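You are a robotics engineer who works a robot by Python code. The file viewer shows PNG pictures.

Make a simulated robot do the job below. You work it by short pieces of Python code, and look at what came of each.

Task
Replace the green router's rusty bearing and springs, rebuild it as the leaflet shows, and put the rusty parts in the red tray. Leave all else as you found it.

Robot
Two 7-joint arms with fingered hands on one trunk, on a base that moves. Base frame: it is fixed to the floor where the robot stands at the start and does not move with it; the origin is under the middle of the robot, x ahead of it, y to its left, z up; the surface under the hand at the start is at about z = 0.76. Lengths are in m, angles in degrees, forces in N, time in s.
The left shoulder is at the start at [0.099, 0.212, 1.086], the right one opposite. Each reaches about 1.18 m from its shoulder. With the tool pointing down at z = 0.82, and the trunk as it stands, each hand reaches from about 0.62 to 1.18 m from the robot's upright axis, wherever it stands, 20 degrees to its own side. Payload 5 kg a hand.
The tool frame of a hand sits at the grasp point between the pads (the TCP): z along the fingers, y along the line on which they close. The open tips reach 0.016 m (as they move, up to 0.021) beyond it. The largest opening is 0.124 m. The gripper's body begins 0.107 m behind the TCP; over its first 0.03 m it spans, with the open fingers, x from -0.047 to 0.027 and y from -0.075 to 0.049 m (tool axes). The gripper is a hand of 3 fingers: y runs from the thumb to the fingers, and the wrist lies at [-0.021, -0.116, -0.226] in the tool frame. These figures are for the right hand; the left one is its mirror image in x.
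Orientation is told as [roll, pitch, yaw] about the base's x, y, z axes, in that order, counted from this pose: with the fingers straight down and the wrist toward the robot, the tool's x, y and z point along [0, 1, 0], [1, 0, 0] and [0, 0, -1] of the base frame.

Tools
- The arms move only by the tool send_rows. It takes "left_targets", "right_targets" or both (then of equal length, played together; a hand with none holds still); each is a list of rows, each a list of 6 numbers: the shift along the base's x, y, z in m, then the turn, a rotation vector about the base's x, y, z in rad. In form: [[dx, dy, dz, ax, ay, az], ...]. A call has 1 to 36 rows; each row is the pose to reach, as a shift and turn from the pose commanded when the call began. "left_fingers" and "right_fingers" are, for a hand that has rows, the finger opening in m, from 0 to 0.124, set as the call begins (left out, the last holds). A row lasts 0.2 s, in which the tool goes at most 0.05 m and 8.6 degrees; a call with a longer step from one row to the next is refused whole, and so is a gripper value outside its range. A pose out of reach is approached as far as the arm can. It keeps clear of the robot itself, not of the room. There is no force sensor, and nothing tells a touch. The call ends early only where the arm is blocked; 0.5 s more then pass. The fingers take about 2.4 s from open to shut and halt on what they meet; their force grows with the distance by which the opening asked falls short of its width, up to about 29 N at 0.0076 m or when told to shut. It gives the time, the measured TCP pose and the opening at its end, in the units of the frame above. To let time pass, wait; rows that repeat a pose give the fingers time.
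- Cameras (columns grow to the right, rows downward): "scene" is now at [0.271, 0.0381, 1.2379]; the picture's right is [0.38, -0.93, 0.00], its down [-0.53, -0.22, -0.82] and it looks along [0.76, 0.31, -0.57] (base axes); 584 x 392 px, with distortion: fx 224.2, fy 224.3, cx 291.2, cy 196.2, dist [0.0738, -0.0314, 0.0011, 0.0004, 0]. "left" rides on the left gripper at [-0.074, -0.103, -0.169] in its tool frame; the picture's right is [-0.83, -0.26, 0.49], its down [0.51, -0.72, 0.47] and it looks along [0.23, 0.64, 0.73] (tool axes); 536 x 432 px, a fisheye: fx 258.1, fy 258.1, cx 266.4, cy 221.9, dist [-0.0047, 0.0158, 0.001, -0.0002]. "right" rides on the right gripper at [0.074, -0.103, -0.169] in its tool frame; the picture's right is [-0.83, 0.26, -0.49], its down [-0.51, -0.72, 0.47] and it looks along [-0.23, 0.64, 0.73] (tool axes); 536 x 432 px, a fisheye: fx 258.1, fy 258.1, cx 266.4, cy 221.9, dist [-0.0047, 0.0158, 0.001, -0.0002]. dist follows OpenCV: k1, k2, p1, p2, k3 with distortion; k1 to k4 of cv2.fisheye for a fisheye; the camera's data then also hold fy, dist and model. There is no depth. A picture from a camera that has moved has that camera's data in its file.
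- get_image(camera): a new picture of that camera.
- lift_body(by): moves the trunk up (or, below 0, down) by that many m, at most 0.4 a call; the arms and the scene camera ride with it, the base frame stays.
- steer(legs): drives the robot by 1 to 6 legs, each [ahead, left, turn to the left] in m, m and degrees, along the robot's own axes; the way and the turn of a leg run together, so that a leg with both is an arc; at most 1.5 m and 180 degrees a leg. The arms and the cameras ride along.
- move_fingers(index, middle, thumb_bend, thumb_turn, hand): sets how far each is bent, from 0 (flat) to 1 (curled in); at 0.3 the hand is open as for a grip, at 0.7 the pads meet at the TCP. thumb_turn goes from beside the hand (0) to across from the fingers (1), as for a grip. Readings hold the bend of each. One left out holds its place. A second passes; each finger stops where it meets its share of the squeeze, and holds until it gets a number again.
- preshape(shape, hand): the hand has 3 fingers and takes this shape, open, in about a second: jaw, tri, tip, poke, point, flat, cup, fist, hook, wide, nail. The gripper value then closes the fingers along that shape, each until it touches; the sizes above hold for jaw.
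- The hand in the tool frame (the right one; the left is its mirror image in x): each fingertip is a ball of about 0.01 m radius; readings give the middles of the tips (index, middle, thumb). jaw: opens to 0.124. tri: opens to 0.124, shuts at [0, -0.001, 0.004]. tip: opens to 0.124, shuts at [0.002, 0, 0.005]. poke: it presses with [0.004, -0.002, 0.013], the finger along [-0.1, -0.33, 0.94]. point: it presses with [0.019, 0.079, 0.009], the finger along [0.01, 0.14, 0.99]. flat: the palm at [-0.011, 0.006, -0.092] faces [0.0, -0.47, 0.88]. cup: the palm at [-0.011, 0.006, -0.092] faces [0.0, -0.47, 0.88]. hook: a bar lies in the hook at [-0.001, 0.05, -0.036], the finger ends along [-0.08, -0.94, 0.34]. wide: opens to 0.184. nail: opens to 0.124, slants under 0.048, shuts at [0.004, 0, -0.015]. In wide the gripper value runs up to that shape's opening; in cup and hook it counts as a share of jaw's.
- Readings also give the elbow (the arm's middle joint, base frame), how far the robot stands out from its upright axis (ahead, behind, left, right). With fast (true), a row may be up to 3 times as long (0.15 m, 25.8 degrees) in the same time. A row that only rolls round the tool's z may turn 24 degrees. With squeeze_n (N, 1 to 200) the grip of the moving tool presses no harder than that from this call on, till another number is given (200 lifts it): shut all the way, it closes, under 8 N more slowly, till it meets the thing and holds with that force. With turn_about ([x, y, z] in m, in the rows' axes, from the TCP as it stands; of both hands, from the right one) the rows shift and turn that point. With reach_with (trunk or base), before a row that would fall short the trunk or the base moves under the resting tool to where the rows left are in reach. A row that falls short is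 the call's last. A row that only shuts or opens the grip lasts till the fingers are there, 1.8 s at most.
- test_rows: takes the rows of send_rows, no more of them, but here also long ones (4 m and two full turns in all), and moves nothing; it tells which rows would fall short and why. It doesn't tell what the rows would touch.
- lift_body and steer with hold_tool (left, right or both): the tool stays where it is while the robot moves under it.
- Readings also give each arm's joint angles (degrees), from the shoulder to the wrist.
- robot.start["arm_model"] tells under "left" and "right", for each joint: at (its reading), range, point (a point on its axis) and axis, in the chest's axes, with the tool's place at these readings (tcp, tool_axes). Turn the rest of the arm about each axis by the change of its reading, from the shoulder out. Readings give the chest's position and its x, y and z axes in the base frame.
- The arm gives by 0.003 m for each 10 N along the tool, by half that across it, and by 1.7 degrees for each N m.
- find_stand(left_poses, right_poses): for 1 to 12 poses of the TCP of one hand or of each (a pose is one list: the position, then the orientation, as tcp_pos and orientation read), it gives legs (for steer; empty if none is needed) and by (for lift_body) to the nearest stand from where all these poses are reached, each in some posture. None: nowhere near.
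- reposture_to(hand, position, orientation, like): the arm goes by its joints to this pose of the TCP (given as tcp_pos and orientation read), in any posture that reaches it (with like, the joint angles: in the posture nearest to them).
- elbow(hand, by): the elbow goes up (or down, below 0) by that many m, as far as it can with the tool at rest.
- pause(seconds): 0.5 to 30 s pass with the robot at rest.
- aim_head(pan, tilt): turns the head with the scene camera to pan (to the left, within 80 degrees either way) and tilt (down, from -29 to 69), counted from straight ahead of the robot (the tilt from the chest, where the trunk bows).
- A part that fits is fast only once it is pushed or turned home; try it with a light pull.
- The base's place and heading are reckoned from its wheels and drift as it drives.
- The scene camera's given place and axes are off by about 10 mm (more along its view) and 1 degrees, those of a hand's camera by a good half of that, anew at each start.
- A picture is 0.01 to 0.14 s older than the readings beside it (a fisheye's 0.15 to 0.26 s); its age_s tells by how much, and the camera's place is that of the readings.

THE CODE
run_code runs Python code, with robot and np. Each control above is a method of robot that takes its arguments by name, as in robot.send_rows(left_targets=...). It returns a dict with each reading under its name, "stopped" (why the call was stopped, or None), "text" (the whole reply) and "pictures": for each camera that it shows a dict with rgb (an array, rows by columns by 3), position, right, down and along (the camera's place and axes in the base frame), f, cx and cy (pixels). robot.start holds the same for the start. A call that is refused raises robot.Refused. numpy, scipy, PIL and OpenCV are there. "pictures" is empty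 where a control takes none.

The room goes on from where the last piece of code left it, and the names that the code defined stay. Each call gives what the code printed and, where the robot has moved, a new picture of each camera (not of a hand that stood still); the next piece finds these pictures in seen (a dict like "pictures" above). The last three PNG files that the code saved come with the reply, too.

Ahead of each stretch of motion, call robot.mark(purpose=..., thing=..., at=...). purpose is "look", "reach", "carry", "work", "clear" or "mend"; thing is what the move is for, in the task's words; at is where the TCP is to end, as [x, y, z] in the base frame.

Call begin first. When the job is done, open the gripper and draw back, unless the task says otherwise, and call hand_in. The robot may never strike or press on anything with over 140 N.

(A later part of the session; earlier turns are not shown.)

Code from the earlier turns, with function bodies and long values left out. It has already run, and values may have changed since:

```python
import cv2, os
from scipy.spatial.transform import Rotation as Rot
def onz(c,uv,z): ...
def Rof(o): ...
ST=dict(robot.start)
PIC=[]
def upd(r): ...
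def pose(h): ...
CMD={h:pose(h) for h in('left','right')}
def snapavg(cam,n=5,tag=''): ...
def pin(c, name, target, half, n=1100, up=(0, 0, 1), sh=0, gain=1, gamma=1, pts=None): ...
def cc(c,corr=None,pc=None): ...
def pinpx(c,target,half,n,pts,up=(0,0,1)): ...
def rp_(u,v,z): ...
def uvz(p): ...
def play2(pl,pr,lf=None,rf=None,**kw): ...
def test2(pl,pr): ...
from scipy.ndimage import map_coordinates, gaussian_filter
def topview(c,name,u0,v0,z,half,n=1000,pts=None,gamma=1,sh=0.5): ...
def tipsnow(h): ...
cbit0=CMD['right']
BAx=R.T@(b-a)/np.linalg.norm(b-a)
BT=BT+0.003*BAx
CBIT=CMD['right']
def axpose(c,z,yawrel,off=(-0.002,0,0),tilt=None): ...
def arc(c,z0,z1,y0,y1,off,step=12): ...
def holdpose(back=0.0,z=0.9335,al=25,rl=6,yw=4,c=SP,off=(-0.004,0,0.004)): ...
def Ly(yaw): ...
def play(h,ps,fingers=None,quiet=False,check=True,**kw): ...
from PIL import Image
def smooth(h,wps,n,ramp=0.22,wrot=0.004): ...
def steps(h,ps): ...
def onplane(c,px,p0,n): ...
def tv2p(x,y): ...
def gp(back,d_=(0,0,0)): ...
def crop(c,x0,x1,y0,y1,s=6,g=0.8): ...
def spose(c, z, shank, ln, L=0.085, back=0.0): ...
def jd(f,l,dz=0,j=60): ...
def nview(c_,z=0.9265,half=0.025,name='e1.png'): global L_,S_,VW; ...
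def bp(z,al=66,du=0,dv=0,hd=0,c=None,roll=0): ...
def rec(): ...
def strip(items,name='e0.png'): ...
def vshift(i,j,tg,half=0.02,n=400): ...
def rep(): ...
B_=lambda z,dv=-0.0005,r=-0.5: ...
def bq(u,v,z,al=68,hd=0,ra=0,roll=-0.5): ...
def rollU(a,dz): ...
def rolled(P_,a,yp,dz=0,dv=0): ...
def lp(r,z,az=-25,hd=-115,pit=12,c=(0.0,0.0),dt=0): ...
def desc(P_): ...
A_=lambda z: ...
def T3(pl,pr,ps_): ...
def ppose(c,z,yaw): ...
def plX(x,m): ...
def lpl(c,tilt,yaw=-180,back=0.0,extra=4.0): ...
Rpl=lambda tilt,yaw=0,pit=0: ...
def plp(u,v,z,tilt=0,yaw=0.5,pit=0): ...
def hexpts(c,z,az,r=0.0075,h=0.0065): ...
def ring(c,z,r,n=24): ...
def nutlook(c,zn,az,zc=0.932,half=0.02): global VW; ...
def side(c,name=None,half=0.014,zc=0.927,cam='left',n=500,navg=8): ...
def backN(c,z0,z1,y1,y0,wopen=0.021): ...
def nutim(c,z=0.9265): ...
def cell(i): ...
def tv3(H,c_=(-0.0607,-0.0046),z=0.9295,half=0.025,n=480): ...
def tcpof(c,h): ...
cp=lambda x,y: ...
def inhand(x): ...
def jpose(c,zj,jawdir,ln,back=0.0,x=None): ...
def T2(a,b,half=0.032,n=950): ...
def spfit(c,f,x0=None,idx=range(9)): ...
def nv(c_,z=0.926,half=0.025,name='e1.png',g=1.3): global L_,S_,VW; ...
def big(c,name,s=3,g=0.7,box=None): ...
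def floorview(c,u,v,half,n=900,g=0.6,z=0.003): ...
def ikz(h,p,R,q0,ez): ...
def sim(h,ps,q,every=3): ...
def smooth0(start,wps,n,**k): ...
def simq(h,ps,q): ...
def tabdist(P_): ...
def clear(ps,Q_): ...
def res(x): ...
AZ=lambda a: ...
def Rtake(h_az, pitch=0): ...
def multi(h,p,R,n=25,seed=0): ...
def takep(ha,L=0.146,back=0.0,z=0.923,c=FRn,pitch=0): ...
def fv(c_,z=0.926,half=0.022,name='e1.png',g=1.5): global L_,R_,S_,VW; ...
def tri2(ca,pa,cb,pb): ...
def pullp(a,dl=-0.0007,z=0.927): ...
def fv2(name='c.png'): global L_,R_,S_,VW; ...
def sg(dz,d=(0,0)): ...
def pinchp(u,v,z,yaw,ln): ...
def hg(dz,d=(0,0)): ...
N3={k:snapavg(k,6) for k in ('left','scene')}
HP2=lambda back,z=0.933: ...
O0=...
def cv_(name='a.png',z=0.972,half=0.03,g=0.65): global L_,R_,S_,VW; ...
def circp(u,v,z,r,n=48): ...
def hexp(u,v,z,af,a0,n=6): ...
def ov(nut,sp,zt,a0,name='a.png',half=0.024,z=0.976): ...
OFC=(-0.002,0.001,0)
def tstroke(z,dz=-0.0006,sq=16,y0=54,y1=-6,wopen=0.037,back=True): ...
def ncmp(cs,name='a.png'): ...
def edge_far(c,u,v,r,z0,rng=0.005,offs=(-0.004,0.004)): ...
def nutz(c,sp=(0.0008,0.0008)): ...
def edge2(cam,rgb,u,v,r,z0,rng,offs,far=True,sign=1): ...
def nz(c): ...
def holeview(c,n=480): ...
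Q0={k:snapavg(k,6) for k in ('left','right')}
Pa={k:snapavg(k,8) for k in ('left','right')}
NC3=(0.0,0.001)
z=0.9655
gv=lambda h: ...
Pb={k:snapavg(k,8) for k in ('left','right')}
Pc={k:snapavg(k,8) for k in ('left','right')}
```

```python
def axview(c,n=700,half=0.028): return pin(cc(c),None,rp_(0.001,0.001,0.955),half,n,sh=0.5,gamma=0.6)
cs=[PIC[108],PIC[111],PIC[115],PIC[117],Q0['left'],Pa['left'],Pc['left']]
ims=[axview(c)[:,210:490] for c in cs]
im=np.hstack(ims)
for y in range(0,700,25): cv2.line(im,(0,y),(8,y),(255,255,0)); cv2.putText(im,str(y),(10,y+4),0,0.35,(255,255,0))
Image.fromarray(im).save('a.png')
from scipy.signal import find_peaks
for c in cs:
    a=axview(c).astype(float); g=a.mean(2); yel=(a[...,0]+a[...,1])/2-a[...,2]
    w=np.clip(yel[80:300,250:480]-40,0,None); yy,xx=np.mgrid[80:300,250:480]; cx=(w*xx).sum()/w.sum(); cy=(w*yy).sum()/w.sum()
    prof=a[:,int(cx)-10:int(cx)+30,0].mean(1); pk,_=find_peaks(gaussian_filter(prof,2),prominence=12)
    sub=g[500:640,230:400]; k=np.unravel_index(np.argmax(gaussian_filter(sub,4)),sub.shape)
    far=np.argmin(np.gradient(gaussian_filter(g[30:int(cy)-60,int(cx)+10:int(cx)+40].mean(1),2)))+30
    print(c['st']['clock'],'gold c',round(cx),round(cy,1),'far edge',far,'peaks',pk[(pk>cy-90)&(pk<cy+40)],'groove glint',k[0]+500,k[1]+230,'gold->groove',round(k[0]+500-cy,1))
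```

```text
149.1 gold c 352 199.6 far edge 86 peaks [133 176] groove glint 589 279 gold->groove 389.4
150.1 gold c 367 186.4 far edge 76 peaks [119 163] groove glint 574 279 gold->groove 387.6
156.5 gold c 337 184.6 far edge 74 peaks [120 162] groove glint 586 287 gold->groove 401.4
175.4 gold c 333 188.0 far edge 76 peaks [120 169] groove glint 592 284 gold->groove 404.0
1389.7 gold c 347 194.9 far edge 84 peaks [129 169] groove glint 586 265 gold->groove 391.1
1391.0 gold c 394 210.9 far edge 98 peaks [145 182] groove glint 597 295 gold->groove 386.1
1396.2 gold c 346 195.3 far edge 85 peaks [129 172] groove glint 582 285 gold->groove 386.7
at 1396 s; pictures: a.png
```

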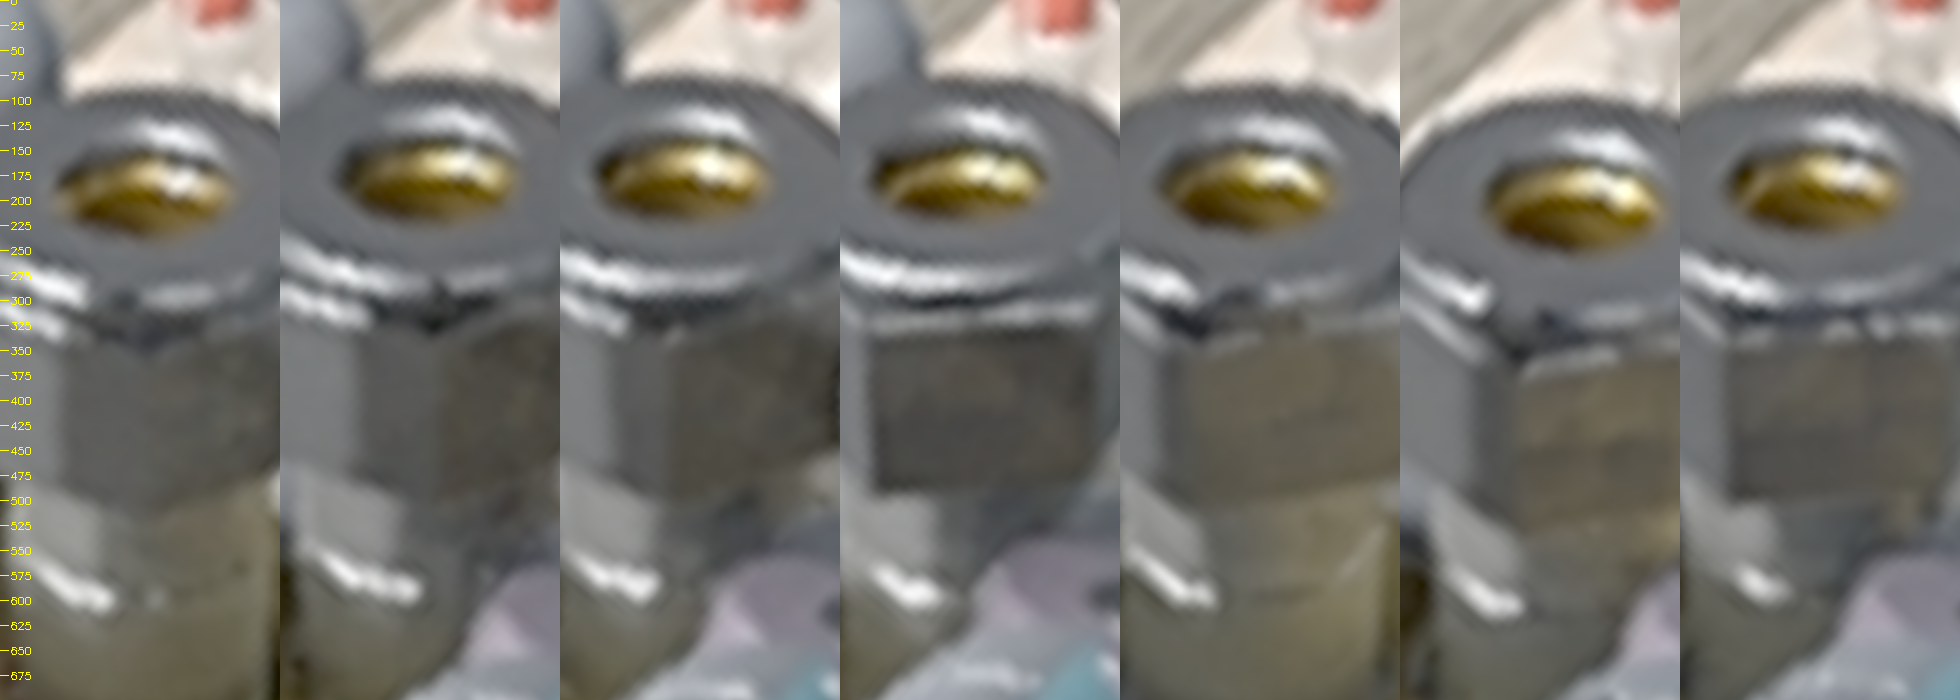

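```python
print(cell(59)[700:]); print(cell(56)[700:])
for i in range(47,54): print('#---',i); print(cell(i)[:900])
print(desc(CBIT),BT,BAx,O0, desc(cbit0))
print([(i,PIC[i].get('cam'),PIC[i]['st']['clock']) for i in range(50,88)])
```

```text
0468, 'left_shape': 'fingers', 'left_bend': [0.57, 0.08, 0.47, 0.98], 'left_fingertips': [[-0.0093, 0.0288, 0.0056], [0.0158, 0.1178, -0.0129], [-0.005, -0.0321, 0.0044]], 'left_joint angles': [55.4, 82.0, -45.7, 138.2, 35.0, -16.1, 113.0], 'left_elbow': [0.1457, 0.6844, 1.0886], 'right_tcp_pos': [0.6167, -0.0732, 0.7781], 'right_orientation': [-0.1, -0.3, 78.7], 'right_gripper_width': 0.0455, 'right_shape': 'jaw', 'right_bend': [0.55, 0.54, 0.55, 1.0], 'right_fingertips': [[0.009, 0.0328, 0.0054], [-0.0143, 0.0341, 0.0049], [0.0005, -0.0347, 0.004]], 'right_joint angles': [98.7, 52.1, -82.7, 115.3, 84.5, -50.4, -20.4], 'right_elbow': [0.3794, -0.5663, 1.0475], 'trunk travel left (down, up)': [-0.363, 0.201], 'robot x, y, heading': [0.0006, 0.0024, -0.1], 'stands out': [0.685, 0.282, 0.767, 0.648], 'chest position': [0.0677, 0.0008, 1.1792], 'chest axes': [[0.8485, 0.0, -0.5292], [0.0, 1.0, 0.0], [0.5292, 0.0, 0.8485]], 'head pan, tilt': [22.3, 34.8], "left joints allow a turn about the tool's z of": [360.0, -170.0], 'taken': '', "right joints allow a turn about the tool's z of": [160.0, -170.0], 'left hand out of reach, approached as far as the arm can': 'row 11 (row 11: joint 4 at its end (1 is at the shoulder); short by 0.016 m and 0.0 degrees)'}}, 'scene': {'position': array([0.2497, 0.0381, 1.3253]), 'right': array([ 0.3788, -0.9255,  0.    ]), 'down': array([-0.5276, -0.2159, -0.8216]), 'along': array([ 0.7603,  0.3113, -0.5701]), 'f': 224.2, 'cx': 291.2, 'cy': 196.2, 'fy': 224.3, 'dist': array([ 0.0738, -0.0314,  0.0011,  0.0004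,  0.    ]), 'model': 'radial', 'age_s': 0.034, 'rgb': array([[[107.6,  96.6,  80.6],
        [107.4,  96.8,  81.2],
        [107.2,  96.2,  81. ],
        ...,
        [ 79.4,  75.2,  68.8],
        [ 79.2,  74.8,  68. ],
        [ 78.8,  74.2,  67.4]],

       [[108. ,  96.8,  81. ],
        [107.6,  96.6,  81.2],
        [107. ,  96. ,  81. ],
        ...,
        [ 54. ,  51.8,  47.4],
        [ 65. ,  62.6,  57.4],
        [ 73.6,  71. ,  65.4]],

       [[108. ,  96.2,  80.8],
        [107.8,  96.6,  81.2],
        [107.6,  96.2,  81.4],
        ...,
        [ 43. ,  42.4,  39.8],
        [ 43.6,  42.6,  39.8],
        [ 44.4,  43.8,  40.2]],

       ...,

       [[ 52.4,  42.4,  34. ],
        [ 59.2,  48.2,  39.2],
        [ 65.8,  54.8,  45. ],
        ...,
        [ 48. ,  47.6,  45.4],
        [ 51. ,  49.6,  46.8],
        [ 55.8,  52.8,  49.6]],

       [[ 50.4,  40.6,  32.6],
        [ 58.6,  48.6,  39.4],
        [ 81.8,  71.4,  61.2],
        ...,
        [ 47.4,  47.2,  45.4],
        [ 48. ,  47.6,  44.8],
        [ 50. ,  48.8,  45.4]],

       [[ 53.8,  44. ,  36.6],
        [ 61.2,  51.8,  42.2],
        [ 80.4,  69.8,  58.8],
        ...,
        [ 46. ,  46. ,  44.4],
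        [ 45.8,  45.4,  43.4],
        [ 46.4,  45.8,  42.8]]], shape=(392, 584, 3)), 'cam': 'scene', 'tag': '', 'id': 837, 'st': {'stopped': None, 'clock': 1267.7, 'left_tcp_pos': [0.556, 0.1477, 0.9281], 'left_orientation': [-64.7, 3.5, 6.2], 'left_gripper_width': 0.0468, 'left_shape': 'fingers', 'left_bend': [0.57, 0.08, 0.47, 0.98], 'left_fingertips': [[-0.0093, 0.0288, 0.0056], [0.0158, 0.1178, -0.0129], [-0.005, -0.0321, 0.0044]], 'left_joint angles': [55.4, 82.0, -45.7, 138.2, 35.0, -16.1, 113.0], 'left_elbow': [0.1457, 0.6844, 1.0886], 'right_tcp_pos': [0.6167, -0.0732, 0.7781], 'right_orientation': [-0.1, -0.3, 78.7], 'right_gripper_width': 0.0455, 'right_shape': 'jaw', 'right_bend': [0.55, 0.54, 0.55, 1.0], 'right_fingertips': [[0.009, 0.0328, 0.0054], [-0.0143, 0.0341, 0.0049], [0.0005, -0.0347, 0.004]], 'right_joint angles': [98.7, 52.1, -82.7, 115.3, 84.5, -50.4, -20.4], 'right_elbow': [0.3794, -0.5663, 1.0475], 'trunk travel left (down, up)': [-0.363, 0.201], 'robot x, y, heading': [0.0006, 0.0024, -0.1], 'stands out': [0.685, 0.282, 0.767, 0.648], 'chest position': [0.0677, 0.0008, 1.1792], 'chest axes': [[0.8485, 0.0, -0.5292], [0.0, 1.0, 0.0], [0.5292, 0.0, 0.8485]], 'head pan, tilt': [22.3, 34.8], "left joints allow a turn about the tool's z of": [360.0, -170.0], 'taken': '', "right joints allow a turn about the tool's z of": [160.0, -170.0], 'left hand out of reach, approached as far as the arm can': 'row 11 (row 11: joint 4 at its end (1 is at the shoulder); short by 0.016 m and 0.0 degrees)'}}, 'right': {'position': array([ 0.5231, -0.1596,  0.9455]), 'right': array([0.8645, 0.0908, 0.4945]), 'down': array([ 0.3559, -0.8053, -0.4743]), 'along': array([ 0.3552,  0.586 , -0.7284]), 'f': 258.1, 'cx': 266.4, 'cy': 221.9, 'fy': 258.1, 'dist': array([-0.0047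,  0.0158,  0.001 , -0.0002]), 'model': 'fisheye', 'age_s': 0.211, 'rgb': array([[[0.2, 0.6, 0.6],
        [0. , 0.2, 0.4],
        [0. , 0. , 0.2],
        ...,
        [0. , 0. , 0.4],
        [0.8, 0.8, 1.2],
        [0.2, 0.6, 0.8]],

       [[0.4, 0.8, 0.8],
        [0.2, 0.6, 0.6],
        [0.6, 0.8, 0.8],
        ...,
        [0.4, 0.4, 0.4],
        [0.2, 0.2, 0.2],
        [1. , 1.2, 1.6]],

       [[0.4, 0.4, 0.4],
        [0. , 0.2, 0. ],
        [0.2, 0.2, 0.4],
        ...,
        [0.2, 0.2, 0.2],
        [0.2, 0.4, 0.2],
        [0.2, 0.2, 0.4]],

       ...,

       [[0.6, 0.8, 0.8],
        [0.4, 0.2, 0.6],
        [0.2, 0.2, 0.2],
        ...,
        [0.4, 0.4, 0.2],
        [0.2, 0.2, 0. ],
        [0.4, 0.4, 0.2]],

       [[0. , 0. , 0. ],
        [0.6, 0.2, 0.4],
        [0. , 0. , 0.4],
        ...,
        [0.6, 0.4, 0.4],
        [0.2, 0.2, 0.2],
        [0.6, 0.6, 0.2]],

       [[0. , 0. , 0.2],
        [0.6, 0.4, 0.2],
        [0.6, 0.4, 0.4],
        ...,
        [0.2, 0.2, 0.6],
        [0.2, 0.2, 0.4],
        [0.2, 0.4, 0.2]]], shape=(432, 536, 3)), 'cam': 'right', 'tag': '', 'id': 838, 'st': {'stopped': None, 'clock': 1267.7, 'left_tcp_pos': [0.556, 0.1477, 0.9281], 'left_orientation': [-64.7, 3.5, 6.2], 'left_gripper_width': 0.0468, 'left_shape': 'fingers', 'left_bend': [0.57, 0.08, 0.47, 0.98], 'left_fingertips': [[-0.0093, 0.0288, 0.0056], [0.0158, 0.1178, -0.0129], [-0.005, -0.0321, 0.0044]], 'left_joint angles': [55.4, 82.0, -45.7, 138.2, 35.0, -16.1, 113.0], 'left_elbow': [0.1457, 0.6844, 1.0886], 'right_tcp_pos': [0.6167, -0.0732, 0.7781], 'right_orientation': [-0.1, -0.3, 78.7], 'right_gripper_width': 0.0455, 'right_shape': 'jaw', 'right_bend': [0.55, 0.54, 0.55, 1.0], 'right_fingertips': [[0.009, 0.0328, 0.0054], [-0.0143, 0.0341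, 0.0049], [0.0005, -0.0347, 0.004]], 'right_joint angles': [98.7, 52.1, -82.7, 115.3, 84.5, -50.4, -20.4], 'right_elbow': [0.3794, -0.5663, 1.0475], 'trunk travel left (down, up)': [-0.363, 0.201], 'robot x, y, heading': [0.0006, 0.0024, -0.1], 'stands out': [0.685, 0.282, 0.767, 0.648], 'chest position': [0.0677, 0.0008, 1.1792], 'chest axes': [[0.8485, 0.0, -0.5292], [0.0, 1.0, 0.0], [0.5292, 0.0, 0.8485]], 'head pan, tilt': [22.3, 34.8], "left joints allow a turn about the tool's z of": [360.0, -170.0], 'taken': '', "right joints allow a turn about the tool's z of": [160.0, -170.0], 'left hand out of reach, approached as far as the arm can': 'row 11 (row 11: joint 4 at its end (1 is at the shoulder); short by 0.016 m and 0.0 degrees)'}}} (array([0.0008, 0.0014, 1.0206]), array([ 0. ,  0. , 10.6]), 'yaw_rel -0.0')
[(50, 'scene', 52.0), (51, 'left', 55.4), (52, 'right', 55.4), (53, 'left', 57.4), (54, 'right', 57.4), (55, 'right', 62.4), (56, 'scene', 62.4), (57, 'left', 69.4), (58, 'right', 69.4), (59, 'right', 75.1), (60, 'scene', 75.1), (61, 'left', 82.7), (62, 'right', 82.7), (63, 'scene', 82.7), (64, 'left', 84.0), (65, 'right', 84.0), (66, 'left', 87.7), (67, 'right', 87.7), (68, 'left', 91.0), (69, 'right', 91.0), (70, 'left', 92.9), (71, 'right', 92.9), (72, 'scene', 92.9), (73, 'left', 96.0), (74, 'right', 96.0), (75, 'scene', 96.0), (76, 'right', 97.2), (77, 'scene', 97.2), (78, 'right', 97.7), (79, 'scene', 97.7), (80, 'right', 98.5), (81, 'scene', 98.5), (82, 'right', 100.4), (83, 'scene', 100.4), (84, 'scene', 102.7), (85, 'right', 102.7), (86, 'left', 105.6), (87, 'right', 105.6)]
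at 1396 s; pictures: none, as the robot has not moved
```

```python
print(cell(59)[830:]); 
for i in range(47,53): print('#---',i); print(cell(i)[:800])
print(desc(CBIT),BT,BAx, desc(cbit0))
for i in (65,67,69,71,82): print(i,PIC[i]['st']['right_fingertips'],uvz(np.array(PIC[i]['st']['right_tcp_pos'])).round(4))
Image.fromarray(np.hstack([pin(cc(PIC[i]),None,rp_(0,0,z),0.07,490,sh=0.6,gamma=0.7) for i,z in ((61,1.0),(68,1.0),(70,1.02),(72,1.02))])).save('a.png')
Image.fromarray(np.hstack([pin(cc(PIC[i]),None,rp_(0.14,-0.258,0.82),0.06,490,sh=0.6,gamma=0.7) for i in (80,81,85,84)])).save('b.png')
```

```text
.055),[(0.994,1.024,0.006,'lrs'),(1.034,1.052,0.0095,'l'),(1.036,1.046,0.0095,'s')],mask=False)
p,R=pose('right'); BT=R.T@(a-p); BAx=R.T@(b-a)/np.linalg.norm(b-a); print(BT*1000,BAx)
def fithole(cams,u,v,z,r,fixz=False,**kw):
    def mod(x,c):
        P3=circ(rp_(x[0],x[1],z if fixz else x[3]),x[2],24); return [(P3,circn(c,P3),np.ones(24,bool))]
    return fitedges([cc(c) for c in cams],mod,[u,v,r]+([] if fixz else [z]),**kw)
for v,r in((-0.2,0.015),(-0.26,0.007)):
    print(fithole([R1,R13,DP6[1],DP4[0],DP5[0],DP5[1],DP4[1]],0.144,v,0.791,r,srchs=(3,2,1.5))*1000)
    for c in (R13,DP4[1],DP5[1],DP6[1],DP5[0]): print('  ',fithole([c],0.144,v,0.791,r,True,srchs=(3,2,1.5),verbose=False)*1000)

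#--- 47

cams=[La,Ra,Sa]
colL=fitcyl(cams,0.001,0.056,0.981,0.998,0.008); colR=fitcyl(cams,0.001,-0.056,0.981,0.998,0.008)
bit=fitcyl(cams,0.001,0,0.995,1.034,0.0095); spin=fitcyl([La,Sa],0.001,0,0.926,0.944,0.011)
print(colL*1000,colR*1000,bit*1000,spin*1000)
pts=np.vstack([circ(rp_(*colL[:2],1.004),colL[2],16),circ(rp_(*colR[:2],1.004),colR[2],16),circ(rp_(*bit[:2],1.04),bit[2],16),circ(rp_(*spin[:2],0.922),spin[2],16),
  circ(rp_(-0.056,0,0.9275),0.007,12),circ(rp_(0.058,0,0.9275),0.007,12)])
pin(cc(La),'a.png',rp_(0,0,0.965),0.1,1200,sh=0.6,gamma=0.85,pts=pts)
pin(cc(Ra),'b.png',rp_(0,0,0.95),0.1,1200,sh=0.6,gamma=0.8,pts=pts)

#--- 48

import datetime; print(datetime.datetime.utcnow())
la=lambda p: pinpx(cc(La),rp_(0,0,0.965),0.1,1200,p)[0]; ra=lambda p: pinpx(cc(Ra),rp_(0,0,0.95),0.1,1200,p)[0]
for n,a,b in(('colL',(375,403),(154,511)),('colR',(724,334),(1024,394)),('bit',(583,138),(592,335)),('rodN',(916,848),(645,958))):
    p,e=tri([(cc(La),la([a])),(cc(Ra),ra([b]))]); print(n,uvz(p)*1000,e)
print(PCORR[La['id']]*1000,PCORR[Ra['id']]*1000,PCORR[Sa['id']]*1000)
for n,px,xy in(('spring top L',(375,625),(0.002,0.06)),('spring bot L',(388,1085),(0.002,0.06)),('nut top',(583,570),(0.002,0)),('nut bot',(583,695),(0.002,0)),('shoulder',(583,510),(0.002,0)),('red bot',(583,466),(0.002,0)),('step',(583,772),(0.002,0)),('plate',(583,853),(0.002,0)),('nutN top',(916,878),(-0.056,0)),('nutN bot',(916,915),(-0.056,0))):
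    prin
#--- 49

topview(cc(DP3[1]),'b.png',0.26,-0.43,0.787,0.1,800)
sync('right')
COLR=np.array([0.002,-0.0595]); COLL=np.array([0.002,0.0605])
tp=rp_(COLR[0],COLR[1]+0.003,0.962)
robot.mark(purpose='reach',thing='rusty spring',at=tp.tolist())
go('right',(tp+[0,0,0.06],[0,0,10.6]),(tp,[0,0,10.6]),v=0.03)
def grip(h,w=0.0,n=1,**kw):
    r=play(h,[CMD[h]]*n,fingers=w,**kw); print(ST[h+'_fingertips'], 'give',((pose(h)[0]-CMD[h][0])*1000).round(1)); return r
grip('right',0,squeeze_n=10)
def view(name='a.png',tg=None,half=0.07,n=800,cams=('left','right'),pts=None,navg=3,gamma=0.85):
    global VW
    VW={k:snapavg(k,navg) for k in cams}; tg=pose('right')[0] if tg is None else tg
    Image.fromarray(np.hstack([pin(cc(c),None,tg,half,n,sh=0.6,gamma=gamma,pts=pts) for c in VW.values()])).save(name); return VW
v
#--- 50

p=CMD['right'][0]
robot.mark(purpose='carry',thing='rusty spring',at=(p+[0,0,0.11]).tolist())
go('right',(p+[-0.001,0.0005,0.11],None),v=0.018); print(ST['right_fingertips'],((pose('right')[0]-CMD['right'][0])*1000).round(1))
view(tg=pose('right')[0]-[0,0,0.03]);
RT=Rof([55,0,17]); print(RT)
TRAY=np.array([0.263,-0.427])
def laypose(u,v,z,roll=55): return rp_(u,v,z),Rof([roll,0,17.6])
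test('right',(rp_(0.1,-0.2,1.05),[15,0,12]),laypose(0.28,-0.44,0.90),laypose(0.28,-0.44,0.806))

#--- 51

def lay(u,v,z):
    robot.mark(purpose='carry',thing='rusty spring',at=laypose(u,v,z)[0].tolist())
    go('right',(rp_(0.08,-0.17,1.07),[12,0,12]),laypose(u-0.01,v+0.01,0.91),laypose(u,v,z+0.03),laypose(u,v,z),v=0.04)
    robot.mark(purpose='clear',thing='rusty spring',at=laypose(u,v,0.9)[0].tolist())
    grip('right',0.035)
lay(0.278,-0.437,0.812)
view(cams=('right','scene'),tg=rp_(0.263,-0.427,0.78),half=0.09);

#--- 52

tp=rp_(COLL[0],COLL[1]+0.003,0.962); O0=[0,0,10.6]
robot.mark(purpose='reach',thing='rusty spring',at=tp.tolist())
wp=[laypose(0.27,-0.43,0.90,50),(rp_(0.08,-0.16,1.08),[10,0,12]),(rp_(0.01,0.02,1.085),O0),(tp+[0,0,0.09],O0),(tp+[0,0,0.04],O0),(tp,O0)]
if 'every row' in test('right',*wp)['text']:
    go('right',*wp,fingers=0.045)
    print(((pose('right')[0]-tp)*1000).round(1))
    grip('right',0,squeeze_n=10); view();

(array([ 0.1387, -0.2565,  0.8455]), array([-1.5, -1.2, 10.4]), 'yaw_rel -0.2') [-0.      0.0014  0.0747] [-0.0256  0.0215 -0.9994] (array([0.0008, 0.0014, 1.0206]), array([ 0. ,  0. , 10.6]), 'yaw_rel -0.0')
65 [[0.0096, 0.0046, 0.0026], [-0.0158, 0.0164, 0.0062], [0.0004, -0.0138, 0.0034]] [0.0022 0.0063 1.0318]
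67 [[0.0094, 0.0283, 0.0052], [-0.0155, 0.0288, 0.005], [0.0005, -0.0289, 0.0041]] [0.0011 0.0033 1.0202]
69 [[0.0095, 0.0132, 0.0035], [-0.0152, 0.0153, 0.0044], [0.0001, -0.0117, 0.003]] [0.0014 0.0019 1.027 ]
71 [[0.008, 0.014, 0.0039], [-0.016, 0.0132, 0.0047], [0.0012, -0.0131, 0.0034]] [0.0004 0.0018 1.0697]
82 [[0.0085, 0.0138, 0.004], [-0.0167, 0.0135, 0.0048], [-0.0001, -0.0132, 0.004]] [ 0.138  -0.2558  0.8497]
at 1396 s; pictures: a.png, b.png
```

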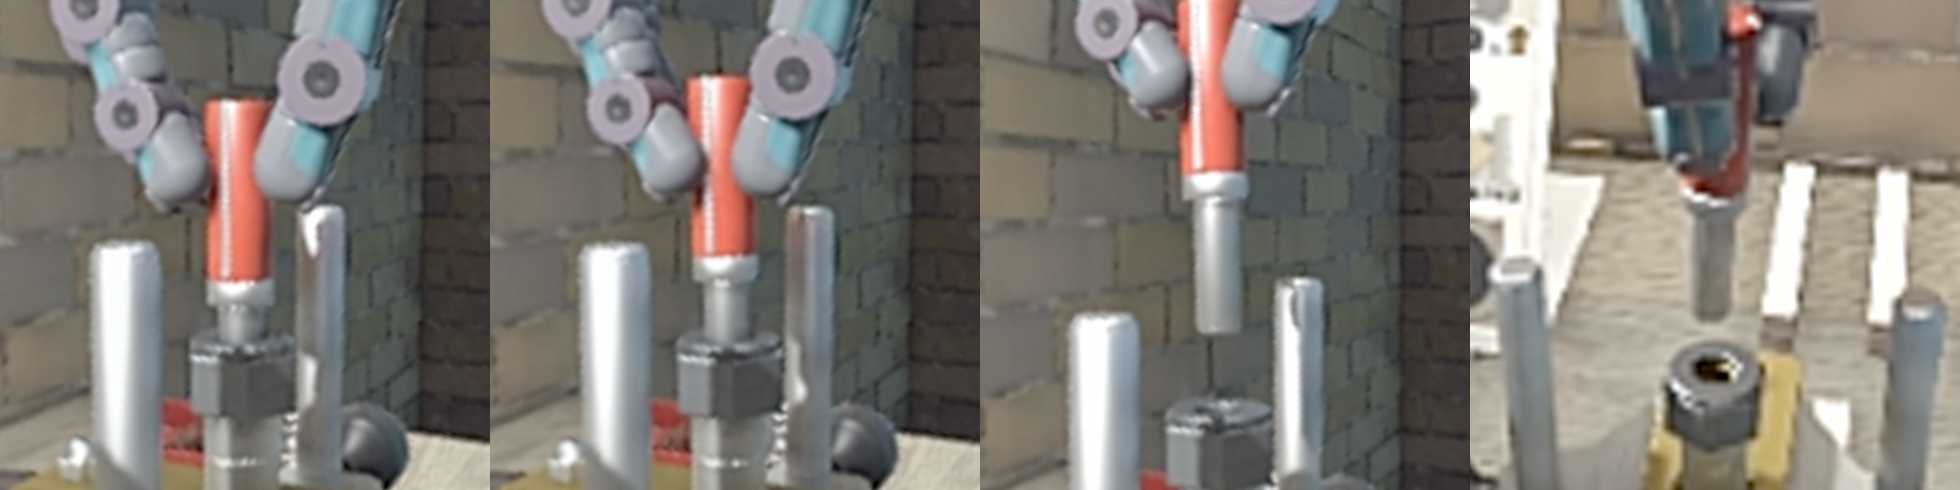

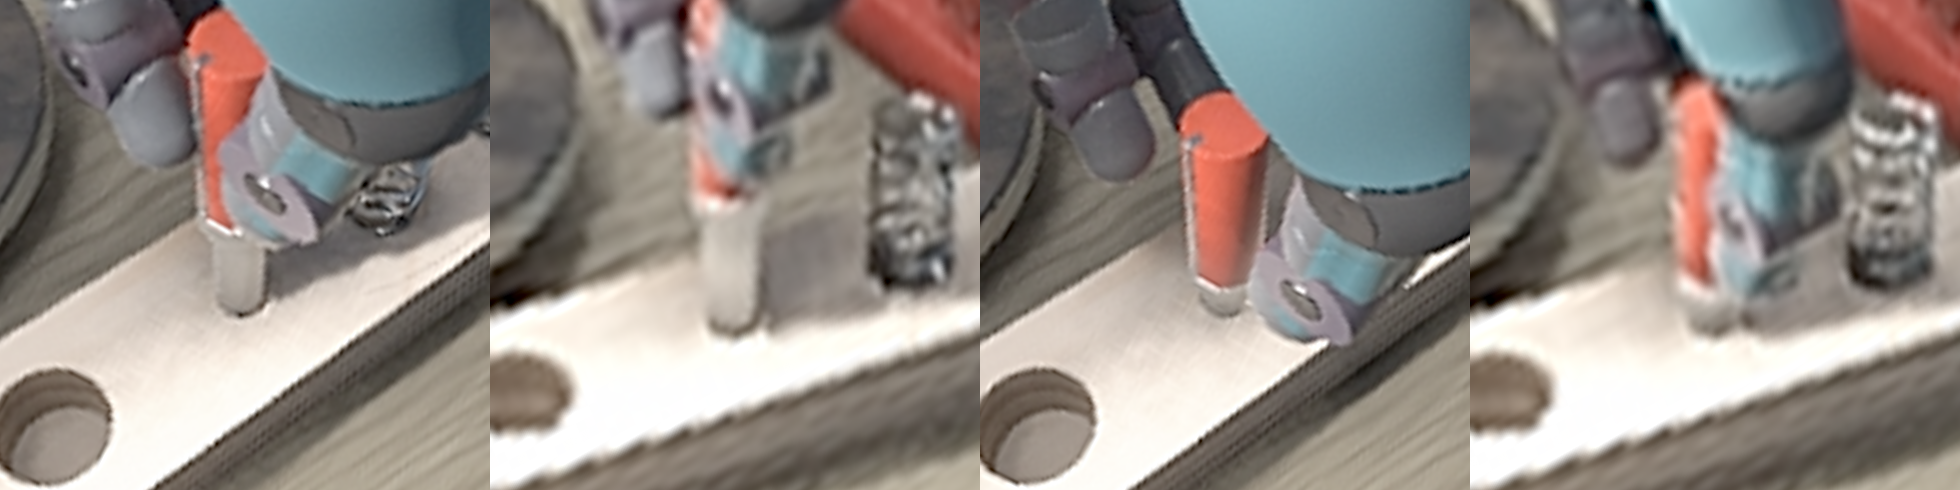

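```python
print(uvz(PIC[61]['position']).round(3),PIC[61]['st']['left_joint angles'],desc((np.array(PIC[61]['st']['left_tcp_pos']),Rof(PIC[61]['st']['left_orientation']))))
Rn=cc(snapavg('right',8)); Sn=cc(snapavg('scene',10))
cands=[c for c in PIC if c.get('cam')=='right' and 1230<c['st']['clock']<1285]
for c in cands: print(c['id'],c['st']['clock'],uvz(c['position']).round(3))
tg=rp_(0.14,-0.31,0.82)
Image.fromarray(np.hstack([pin(cc(c),None,tg,0.08,660,sh=0.7,gamma=0.8) for c in (O0['right'],N3['scene'],Rn)])).save('a.png')
```

```text
[-0.116  0.25   1.026] [136.7, 103.0, -102.4, 136.8, 82.5, -19.4, 4.5] (array([0.0673, 0.1802, 0.9432]), array([ -0.1, -33.9, -32.5]), 'yaw_rel -43.1')
808 1230.2 [ 0.294 -0.146  1.03 ]
811 1232.2 [ 0.274 -0.178  1.032]
816 1237.9 [-0.107 -0.207  1.024]
818 1241.1 [-0.105 -0.207  1.024]
820 1241.1 [-0.105 -0.207  1.024]
822 1242.9 [-0.105 -0.207  1.024]
824 1242.9 [-0.105 -0.207  1.024]
830 1253.3 [-0.105 -0.207  1.024]
834 1264.4 [-0.09  -0.289  0.969]
838 1267.7 [-0.089 -0.289  0.946]
841 1270.4 [-0.09  -0.289  0.947]
843 1275.6 [-0.121 -0.037  1.163]
847 1280.1 [-0.097 -0.213  0.971]
848 1283.1 [-0.097 -0.202  0.945]
849 1284.3 [-0.096 -0.202  0.976]
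at 1396 s; pictures: a.png
```

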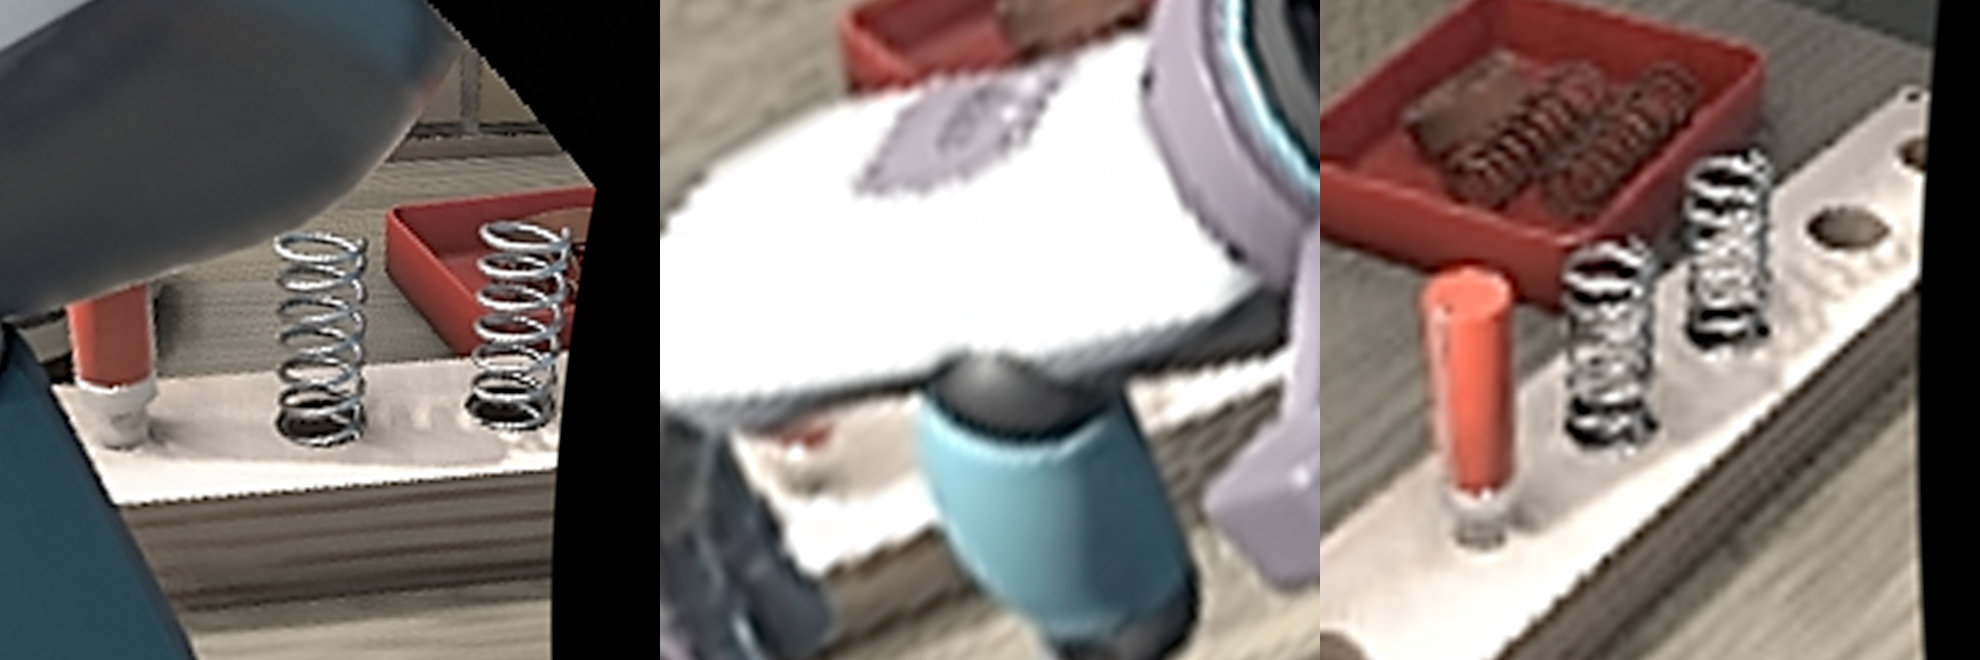

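```python
pb=pinpx(Rn,tg,0.08,660,(1467-1320,293))[0]
for z in (0.85,0.855,0.86): print(z,uvz(onz(Rn,pb,z)).round(4))
OBSP=(rp_(0.06,0.185,0.943),Rof([-0.1,-33.9,-32.5]))
print(np.degrees(Rot.from_matrix(OBSP[1]@CMD['left'][1].T).magnitude()))
BITC=(0.140,-0.2575); OFB=(-0.0025,0,0)
pl=smooth('left',[HP2(0.028,0.927),HP2(0.05),HP2(0.115),(rp_(0.025,0.17,0.965),HP2(0)[1]),OBSP],24,ramp=0.22,wrot=0.002)
pr=smooth('right',[axpose(NC3,1.01,28,OFC),axpose((0.015,-0.05),1.04,20,OFC),axpose((0.08,-0.17),1.01,8,OFB),axpose((0.135,-0.25),0.93,0,OFB),axpose(BITC,0.878,0,OFB)],24,ramp=0.22,wrot=0.003)
print(steps('left',pl),steps('right',pr)); sim('left',pl,ST['left_joint angles'],3); sim('right',pr,ST['right_joint angles'],3)
for p,R in pl[::3]: print([uvz(p+R@np.array(t)).round(3) for t in ST['left_fingertips']])
```

```text
0.85 [ 0.1558 -0.2638  0.85  ]
0.855 [ 0.1509 -0.2588  0.855 ]
0.86 [ 0.146  -0.2537  0.86  ]
73.664969562378
(np.float64(0.02), np.float64(8.3)) (np.float64(0.026), np.float64(2.8))
[ 49.  78. -47. 134.  29. -14. 113.] 0.0 elb [-0.31  0.6   1.11] wr [-0.09  0.23  1.01] tcp [0.   0.01 0.93] yaw -4
[ 49.  83. -47. 134.  31.  -9. 114.] 0.0 elb [-0.32  0.61  1.14] wr [-0.09  0.26  1.02] tcp [0.   0.04 0.94] yaw -4
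[ 49.  91. -46. 133.  53.  -3.  96.] 0.0 elb [-0.34  0.62  1.21] wr [-0.09  0.3   1.05] tcp [0.01 0.08 0.97] yaw -4
[ 95.  95. -91. 131. 145.  -7.   5.] 0.0 elb [-0.38  0.63  1.22] wr [-0.08  0.35  1.06] tcp [0.01 0.12 0.98] yaw -4
[ 105.   98. -101.  126.  160.  -13.  -12.] 0.0 elb [-0.4   0.63  1.22] wr [-0.07  0.39  1.05] tcp [0.03 0.17 0.96] yaw -4
[103.  98. -98. 127. 145.  -9. -21.] 0.0 elb [-0.4   0.64  1.22] wr [-0.07  0.39  1.06] tcp [0.03 0.18 0.96] yaw -12
[ 94.  98. -89. 129. 127.  -3. -27.] 0.0 elb [-0.4   0.63  1.23] wr [-0.08  0.37  1.07] tcp [0.05 0.19 0.95] yaw -25
[ 72.  98. -69. 131. 128.   5. -46.] 0.0 elb [-0.38  0.63  1.25] wr [-0.09  0.36  1.07] tcp [0.06 0.19 0.94] yaw -40
[ 70.  97. -68. 131. 128.   6. -50.] 0.0 elb [-0.38  0.63  1.25] wr [-0.09  0.35  1.07] tcp [0.06 0.19 0.94] yaw -43
[125.  26. -98. 126.  57. -66.  69.] 0.0 elb [-0.13 -0.51  1.26] wr [-0.09 -0.07  1.2 ] tcp [-0.    0.    0.98] yaw 30
[128.  25. -96. 126.  61. -68.  70.] 0.0 elb [-0.13 -0.51  1.28] wr [-0.09 -0.07  1.24] tcp [-0.    0.    1.01] yaw 28
[130.  31. -95. 127.  63. -71.  72.] 0.0 elb [-0.16 -0.55  1.3 ] wr [-0.09 -0.11  1.27] tcp [ 0.01 -0.05  1.04] yaw 20
[130.  36. -96. 126.  62. -71.  71.] 0.0 elb [-0.19 -0.58  1.29] wr [-0.06 -0.16  1.26] tcp [ 0.04 -0.11  1.03] yaw 14
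[128.  40. -98. 123.  61. -70.  70.] 0.0 elb [-0.21 -0.6   1.27] wr [-0.04 -0.2   1.24] tcp [ 0.08 -0.16  1.01] yaw 9
[126.  43. -99. 119.  58. -67.  69.] 0.0 elb [-0.23 -0.62  1.26] wr [-0.01 -0.24  1.21] tcp [ 0.11 -0.21  0.98] yaw 4
[ 122.   44. -101.  115.   54.  -65.   70.] 0.0 elb [-0.23 -0.63  1.23] wr [ 0.02 -0.27  1.16] tcp [ 0.13 -0.25  0.94] yaw 0
[ 119.   44. -103.  113.   49.  -62.   71.] 0.0 elb [-0.23 -0.63  1.21] wr [ 0.02 -0.28  1.11] tcp [ 0.14 -0.25  0.89] yaw -0
[ 118.   44. -103.  112.   48.  -61.   72.] 0.0 elb [-0.23 -0.63  1.2 ] wr [ 0.02 -0.28  1.1 ] tcp [ 0.14 -0.26  0.88] yaw -0
[array([ 0.019, -0.002,  0.934]), array([0.119, 0.018, 0.912]), array([-0.012,  0.005,  0.93 ])]
[array([0.022, 0.026, 0.942]), array([0.122, 0.045, 0.921]), array([-0.009,  0.032,  0.939])]
[array([0.026, 0.067, 0.971]), array([0.126, 0.086, 0.95 ]), array([-0.005,  0.073,  0.968])]
[array([0.032, 0.115, 0.983]), array([0.133, 0.134, 0.961]), array([0.001, 0.121, 0.979])]
[array([0.043, 0.161, 0.97 ]), array([0.143, 0.18 , 0.949]), array([0.012, 0.167, 0.966])]
[array([0.047, 0.168, 0.964]), array([0.15 , 0.177, 0.981]), array([0.019, 0.179, 0.953])]
[array([0.055, 0.169, 0.957]), array([0.147, 0.16 , 1.006]), array([0.034, 0.187, 0.941])]
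[array([0.064, 0.167, 0.95 ]), array([0.139, 0.139, 1.018]), array([0.049, 0.189, 0.934])]
at 1396 s; pictures: none, as the robot has not moved
```

```python
def HP3(u,v,z,al=25,yw=6): return rp_(u,v,z),holdpose(0,al=al,yw=yw,rl=4)[1]
for al,yw,v,z in [(25,6,0.135,0.975),(35,6,0.14,0.97),(45,6,0.15,0.965),(35,16,0.14,0.97),(25,20,0.14,0.97),(35,-6,0.14,0.97),(45,20,0.15,0.965)]:
    pl=smooth('left',[HP2(0.028,0.927),HP2(0.05),HP3(0.011,0.09,0.968,25+(al-25)*0.45,6+(yw-6)*0.3),HP3(0.016,v,z,al,yw)],18,ramp=0.25,wrot=0.003)
    Q_=simq('left',pl,ST['left_joint angles']); p,R=pl[-1]
    print(al,yw,'maxdq',np.abs(np.diff(Q_[:,:7],axis=0)).max().round(0),'sum',np.abs(np.diff(Q_[:,:7],axis=0)).sum().round(0),'end',Q_[-1,:7].round(0),'cam',uvz(p+R@[-0.074,-0.103,-0.169]).round(3))
```

```text
25 6 maxdq 20.0 sum 176.0 end [ 25. 104. -29. 130.  57.  13.  98.] cam [-0.069  0.263  1.12 ]
35 6 maxdq 8.0 sum 206.0 end [ 52.  99. -48. 132. 102.  -7.  46.] cam [-0.071  0.242  1.133]
45 6 maxdq 9.0 sum 143.0 end [ 52. 100. -44. 134.  73. -16.  72.] cam [-0.075  0.222  1.142]
35 16 maxdq 18.0 sum 281.0 end [ 66.  95. -57. 127. 133. -19.  11.] cam [-0.052  0.255  1.133]
25 20 maxdq 35.0 sum 351.0 end [ 66.  92. -60. 121. 161. -26. -15.] cam [-0.035  0.285  1.115]
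35 -6 maxdq 5.0 sum 119.0 end [ 61.  99. -58. 138.  17. -15. 136.] cam [-0.091  0.221  1.133]
45 20 maxdq 19.0 sum 247.0 end [ 62.  95. -50. 127. 114. -25.  23.] cam [-0.054  0.242  1.142]
at 1396 s; pictures: none, as the robot has not moved
```

```python
WATCH=HP3(0.016,0.15,0.965,45,6)
robot.mark(purpose='clear',thing='spindle',at=[float(x) for x in WATCH[0]])
upd(robot.move_fingers(index=0.58,thumb_bend=0.58,hand='left')); print(ST['left_fingertips'])
pl=[CMD['left']]*3+smooth('left',[HP2(0.028,0.927),HP2(0.05),HP3(0.011,0.09,0.968,34,6),WATCH],19,ramp=0.25,wrot=0.003)
pr=smooth('right',[axpose(NC3,1.01,28,OFC),axpose((0.015,-0.05),1.04,20,OFC),axpose((0.08,-0.17),1.01,8,OFB),axpose((0.135,-0.25),0.93,0,OFB),axpose(BITC,0.876,0,OFB)],22,ramp=0.22,wrot=0.003)
robot.mark(purpose='reach',thing='bit',at=[float(x) for x in axpose(BITC,0.84,0,OFB)[0]])
if test2(pl,pr):
    play2(pl,pr,rf=0.038)
    B0={k:snapavg(k,6) for k in ('left','scene','right')}; L_,S_,R_=[cc(B0[k]) for k in ('left','scene','right')]
    tg=rp_(0.14,-0.275,0.83)
    Image.fromarray(np.hstack([pin(c,None,tg,0.06,660,sh=0.7,gamma=0.8) for c in (R_,S_,L_)])).save('a.png')
    print([uvz(t).round(4) for t in tipsnow('right')])
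```

```text
[[-0.0085, 0.0298, 0.0049], [0.0158, 0.1178, -0.0129], [-0.0061, -0.0333, 0.0036]]
22 every row is in reach
left fingertips at the last pose, as now bent (base frame): [[0.576, 0.285, 0.965], [0.658, 0.325, 0.956], [0.513, 0.279, 0.968]]
right fingertips at the last pose, as now bent (base frame): [[0.771, -0.07, 0.872], [0.775, -0.093, 0.872], [0.713, -0.09, 0.873]]
left [0.545, 0.2906, 0.966] [-45.1, 3.0, 7.2] w 0.0474 q [56.4, 99.1, -47.7, 134.2, 74.5, -16.7, 70.1] elb [0.074, 0.689, 1.2726] t 1402.2  
right [0.7425, -0.0828, 0.8769] [0.3, 0.0, 11.2] w 0.0382 q [118.2, 43.6, -103.5, 112.0, 48.3, -60.6, 71.6] elb [0.4502, -0.5176, 1.2047] t 1402.2  
[array([ 0.1707, -0.2451,  0.8717]), array([ 0.1706, -0.2684,  0.8716]), array([ 0.111 , -0.2539,  0.8725])]
at 1402 s; pictures: scene, right, left, a.png
```

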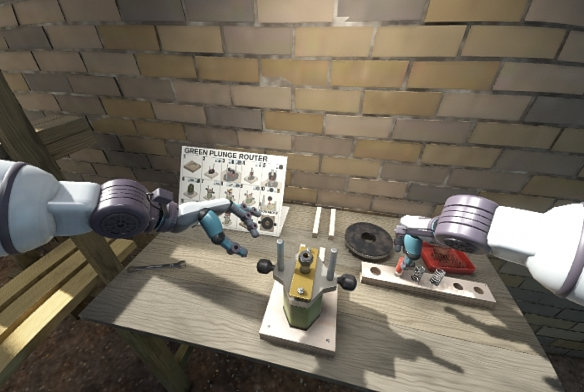

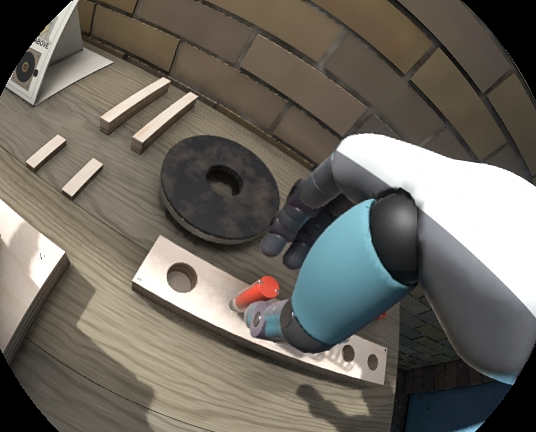

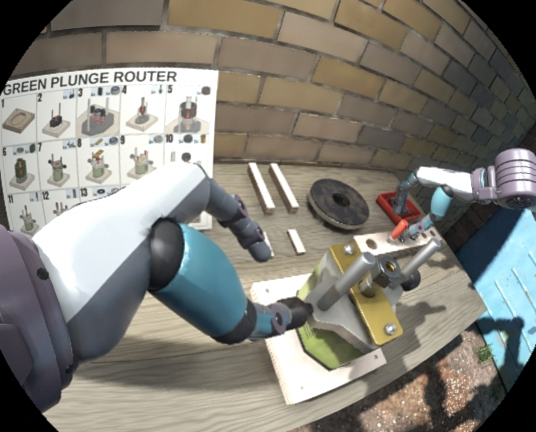

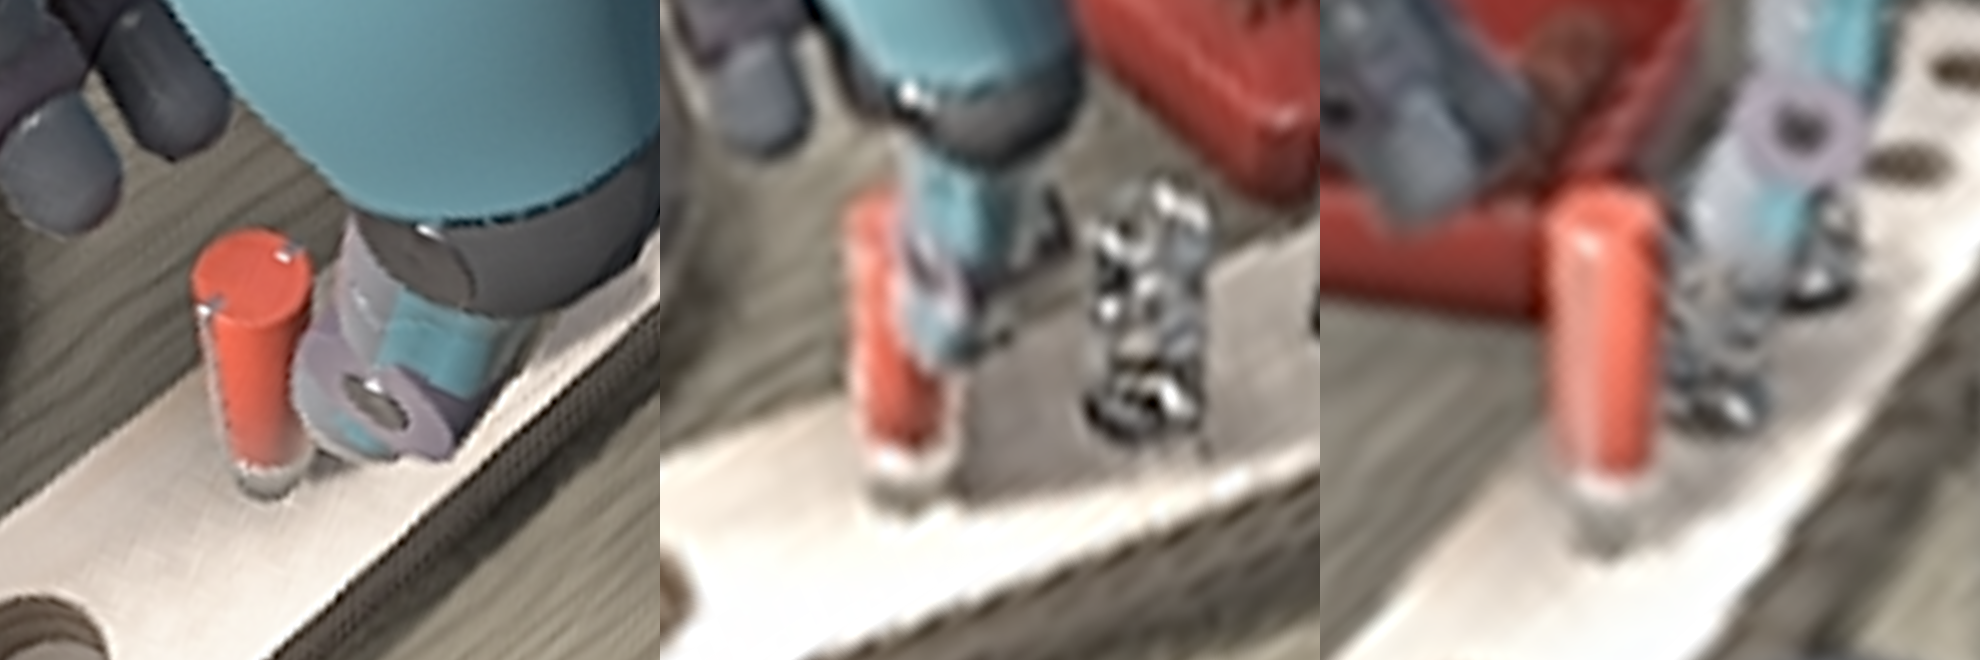

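```python
pa=pinpx(R_,tg,0.06,660,(253,277))[0]; pl_=pinpx(L_,tg,0.06,660,(1605-1320,208))[0]
X=tri2(R_,pa,L_,pl_); print('R+L',uvz(X).round(4))
c85=cc(PIC[85]); p85=pinpx(c85,rp_(0.14,-0.258,0.82),0.06,490,(1224-980,122))[0]
print('R+85',uvz(tri2(R_,pa,c85,p85)).round(4), 'R+Rn',uvz(tri2(R_,pa,Rn,pb)).round(4))
for z in (0.854,0.857,0.860): print(z,uvz(onz(R_,pa,z)).round(4),uvz(onz(c85,p85,z)).round(4))
pbase=pinpx(R_,tg,0.06,660,(270,480))[0]; print('base',uvz(onz(R_,pbase,0.793)).round(4))
def toolxy(c,X): p,R=tcpof(c,'right'); return (R.T@(X-p)*1000).round(1)
print(toolxy(B0['right'],onz(R_,pa,0.857)), toolxy(PIC[85],onz(c85,p85,0.857)))
Image.fromarray(np.hstack([topview(R_,None,0.14,-0.258,0.857,0.025,700),topview(c85,None,0.14,-0.258,0.857,0.025,700)])).save('a.png')
```

```text
R+L [ 0.1409 -0.2588  0.8629]
R+85 [ 0.1397 -0.258   0.8642] R+Rn [ 0.1479 -0.2605  0.8546]
0.854 [ 0.1451 -0.2625  0.854 ] [ 0.1473 -0.2635  0.854 ]
0.857 [ 0.1435 -0.2613  0.857 ] [ 0.1451 -0.2618  0.857 ]
0.86 [ 0.1418 -0.26    0.86  ] [ 0.143  -0.2601  0.86  ]
base [ 0.1392 -0.2578  0.793 ]
[-7.8  2.1 19.9] [ -7.8   5.5 -12.5]
at 1402 s; pictures: a.png
```

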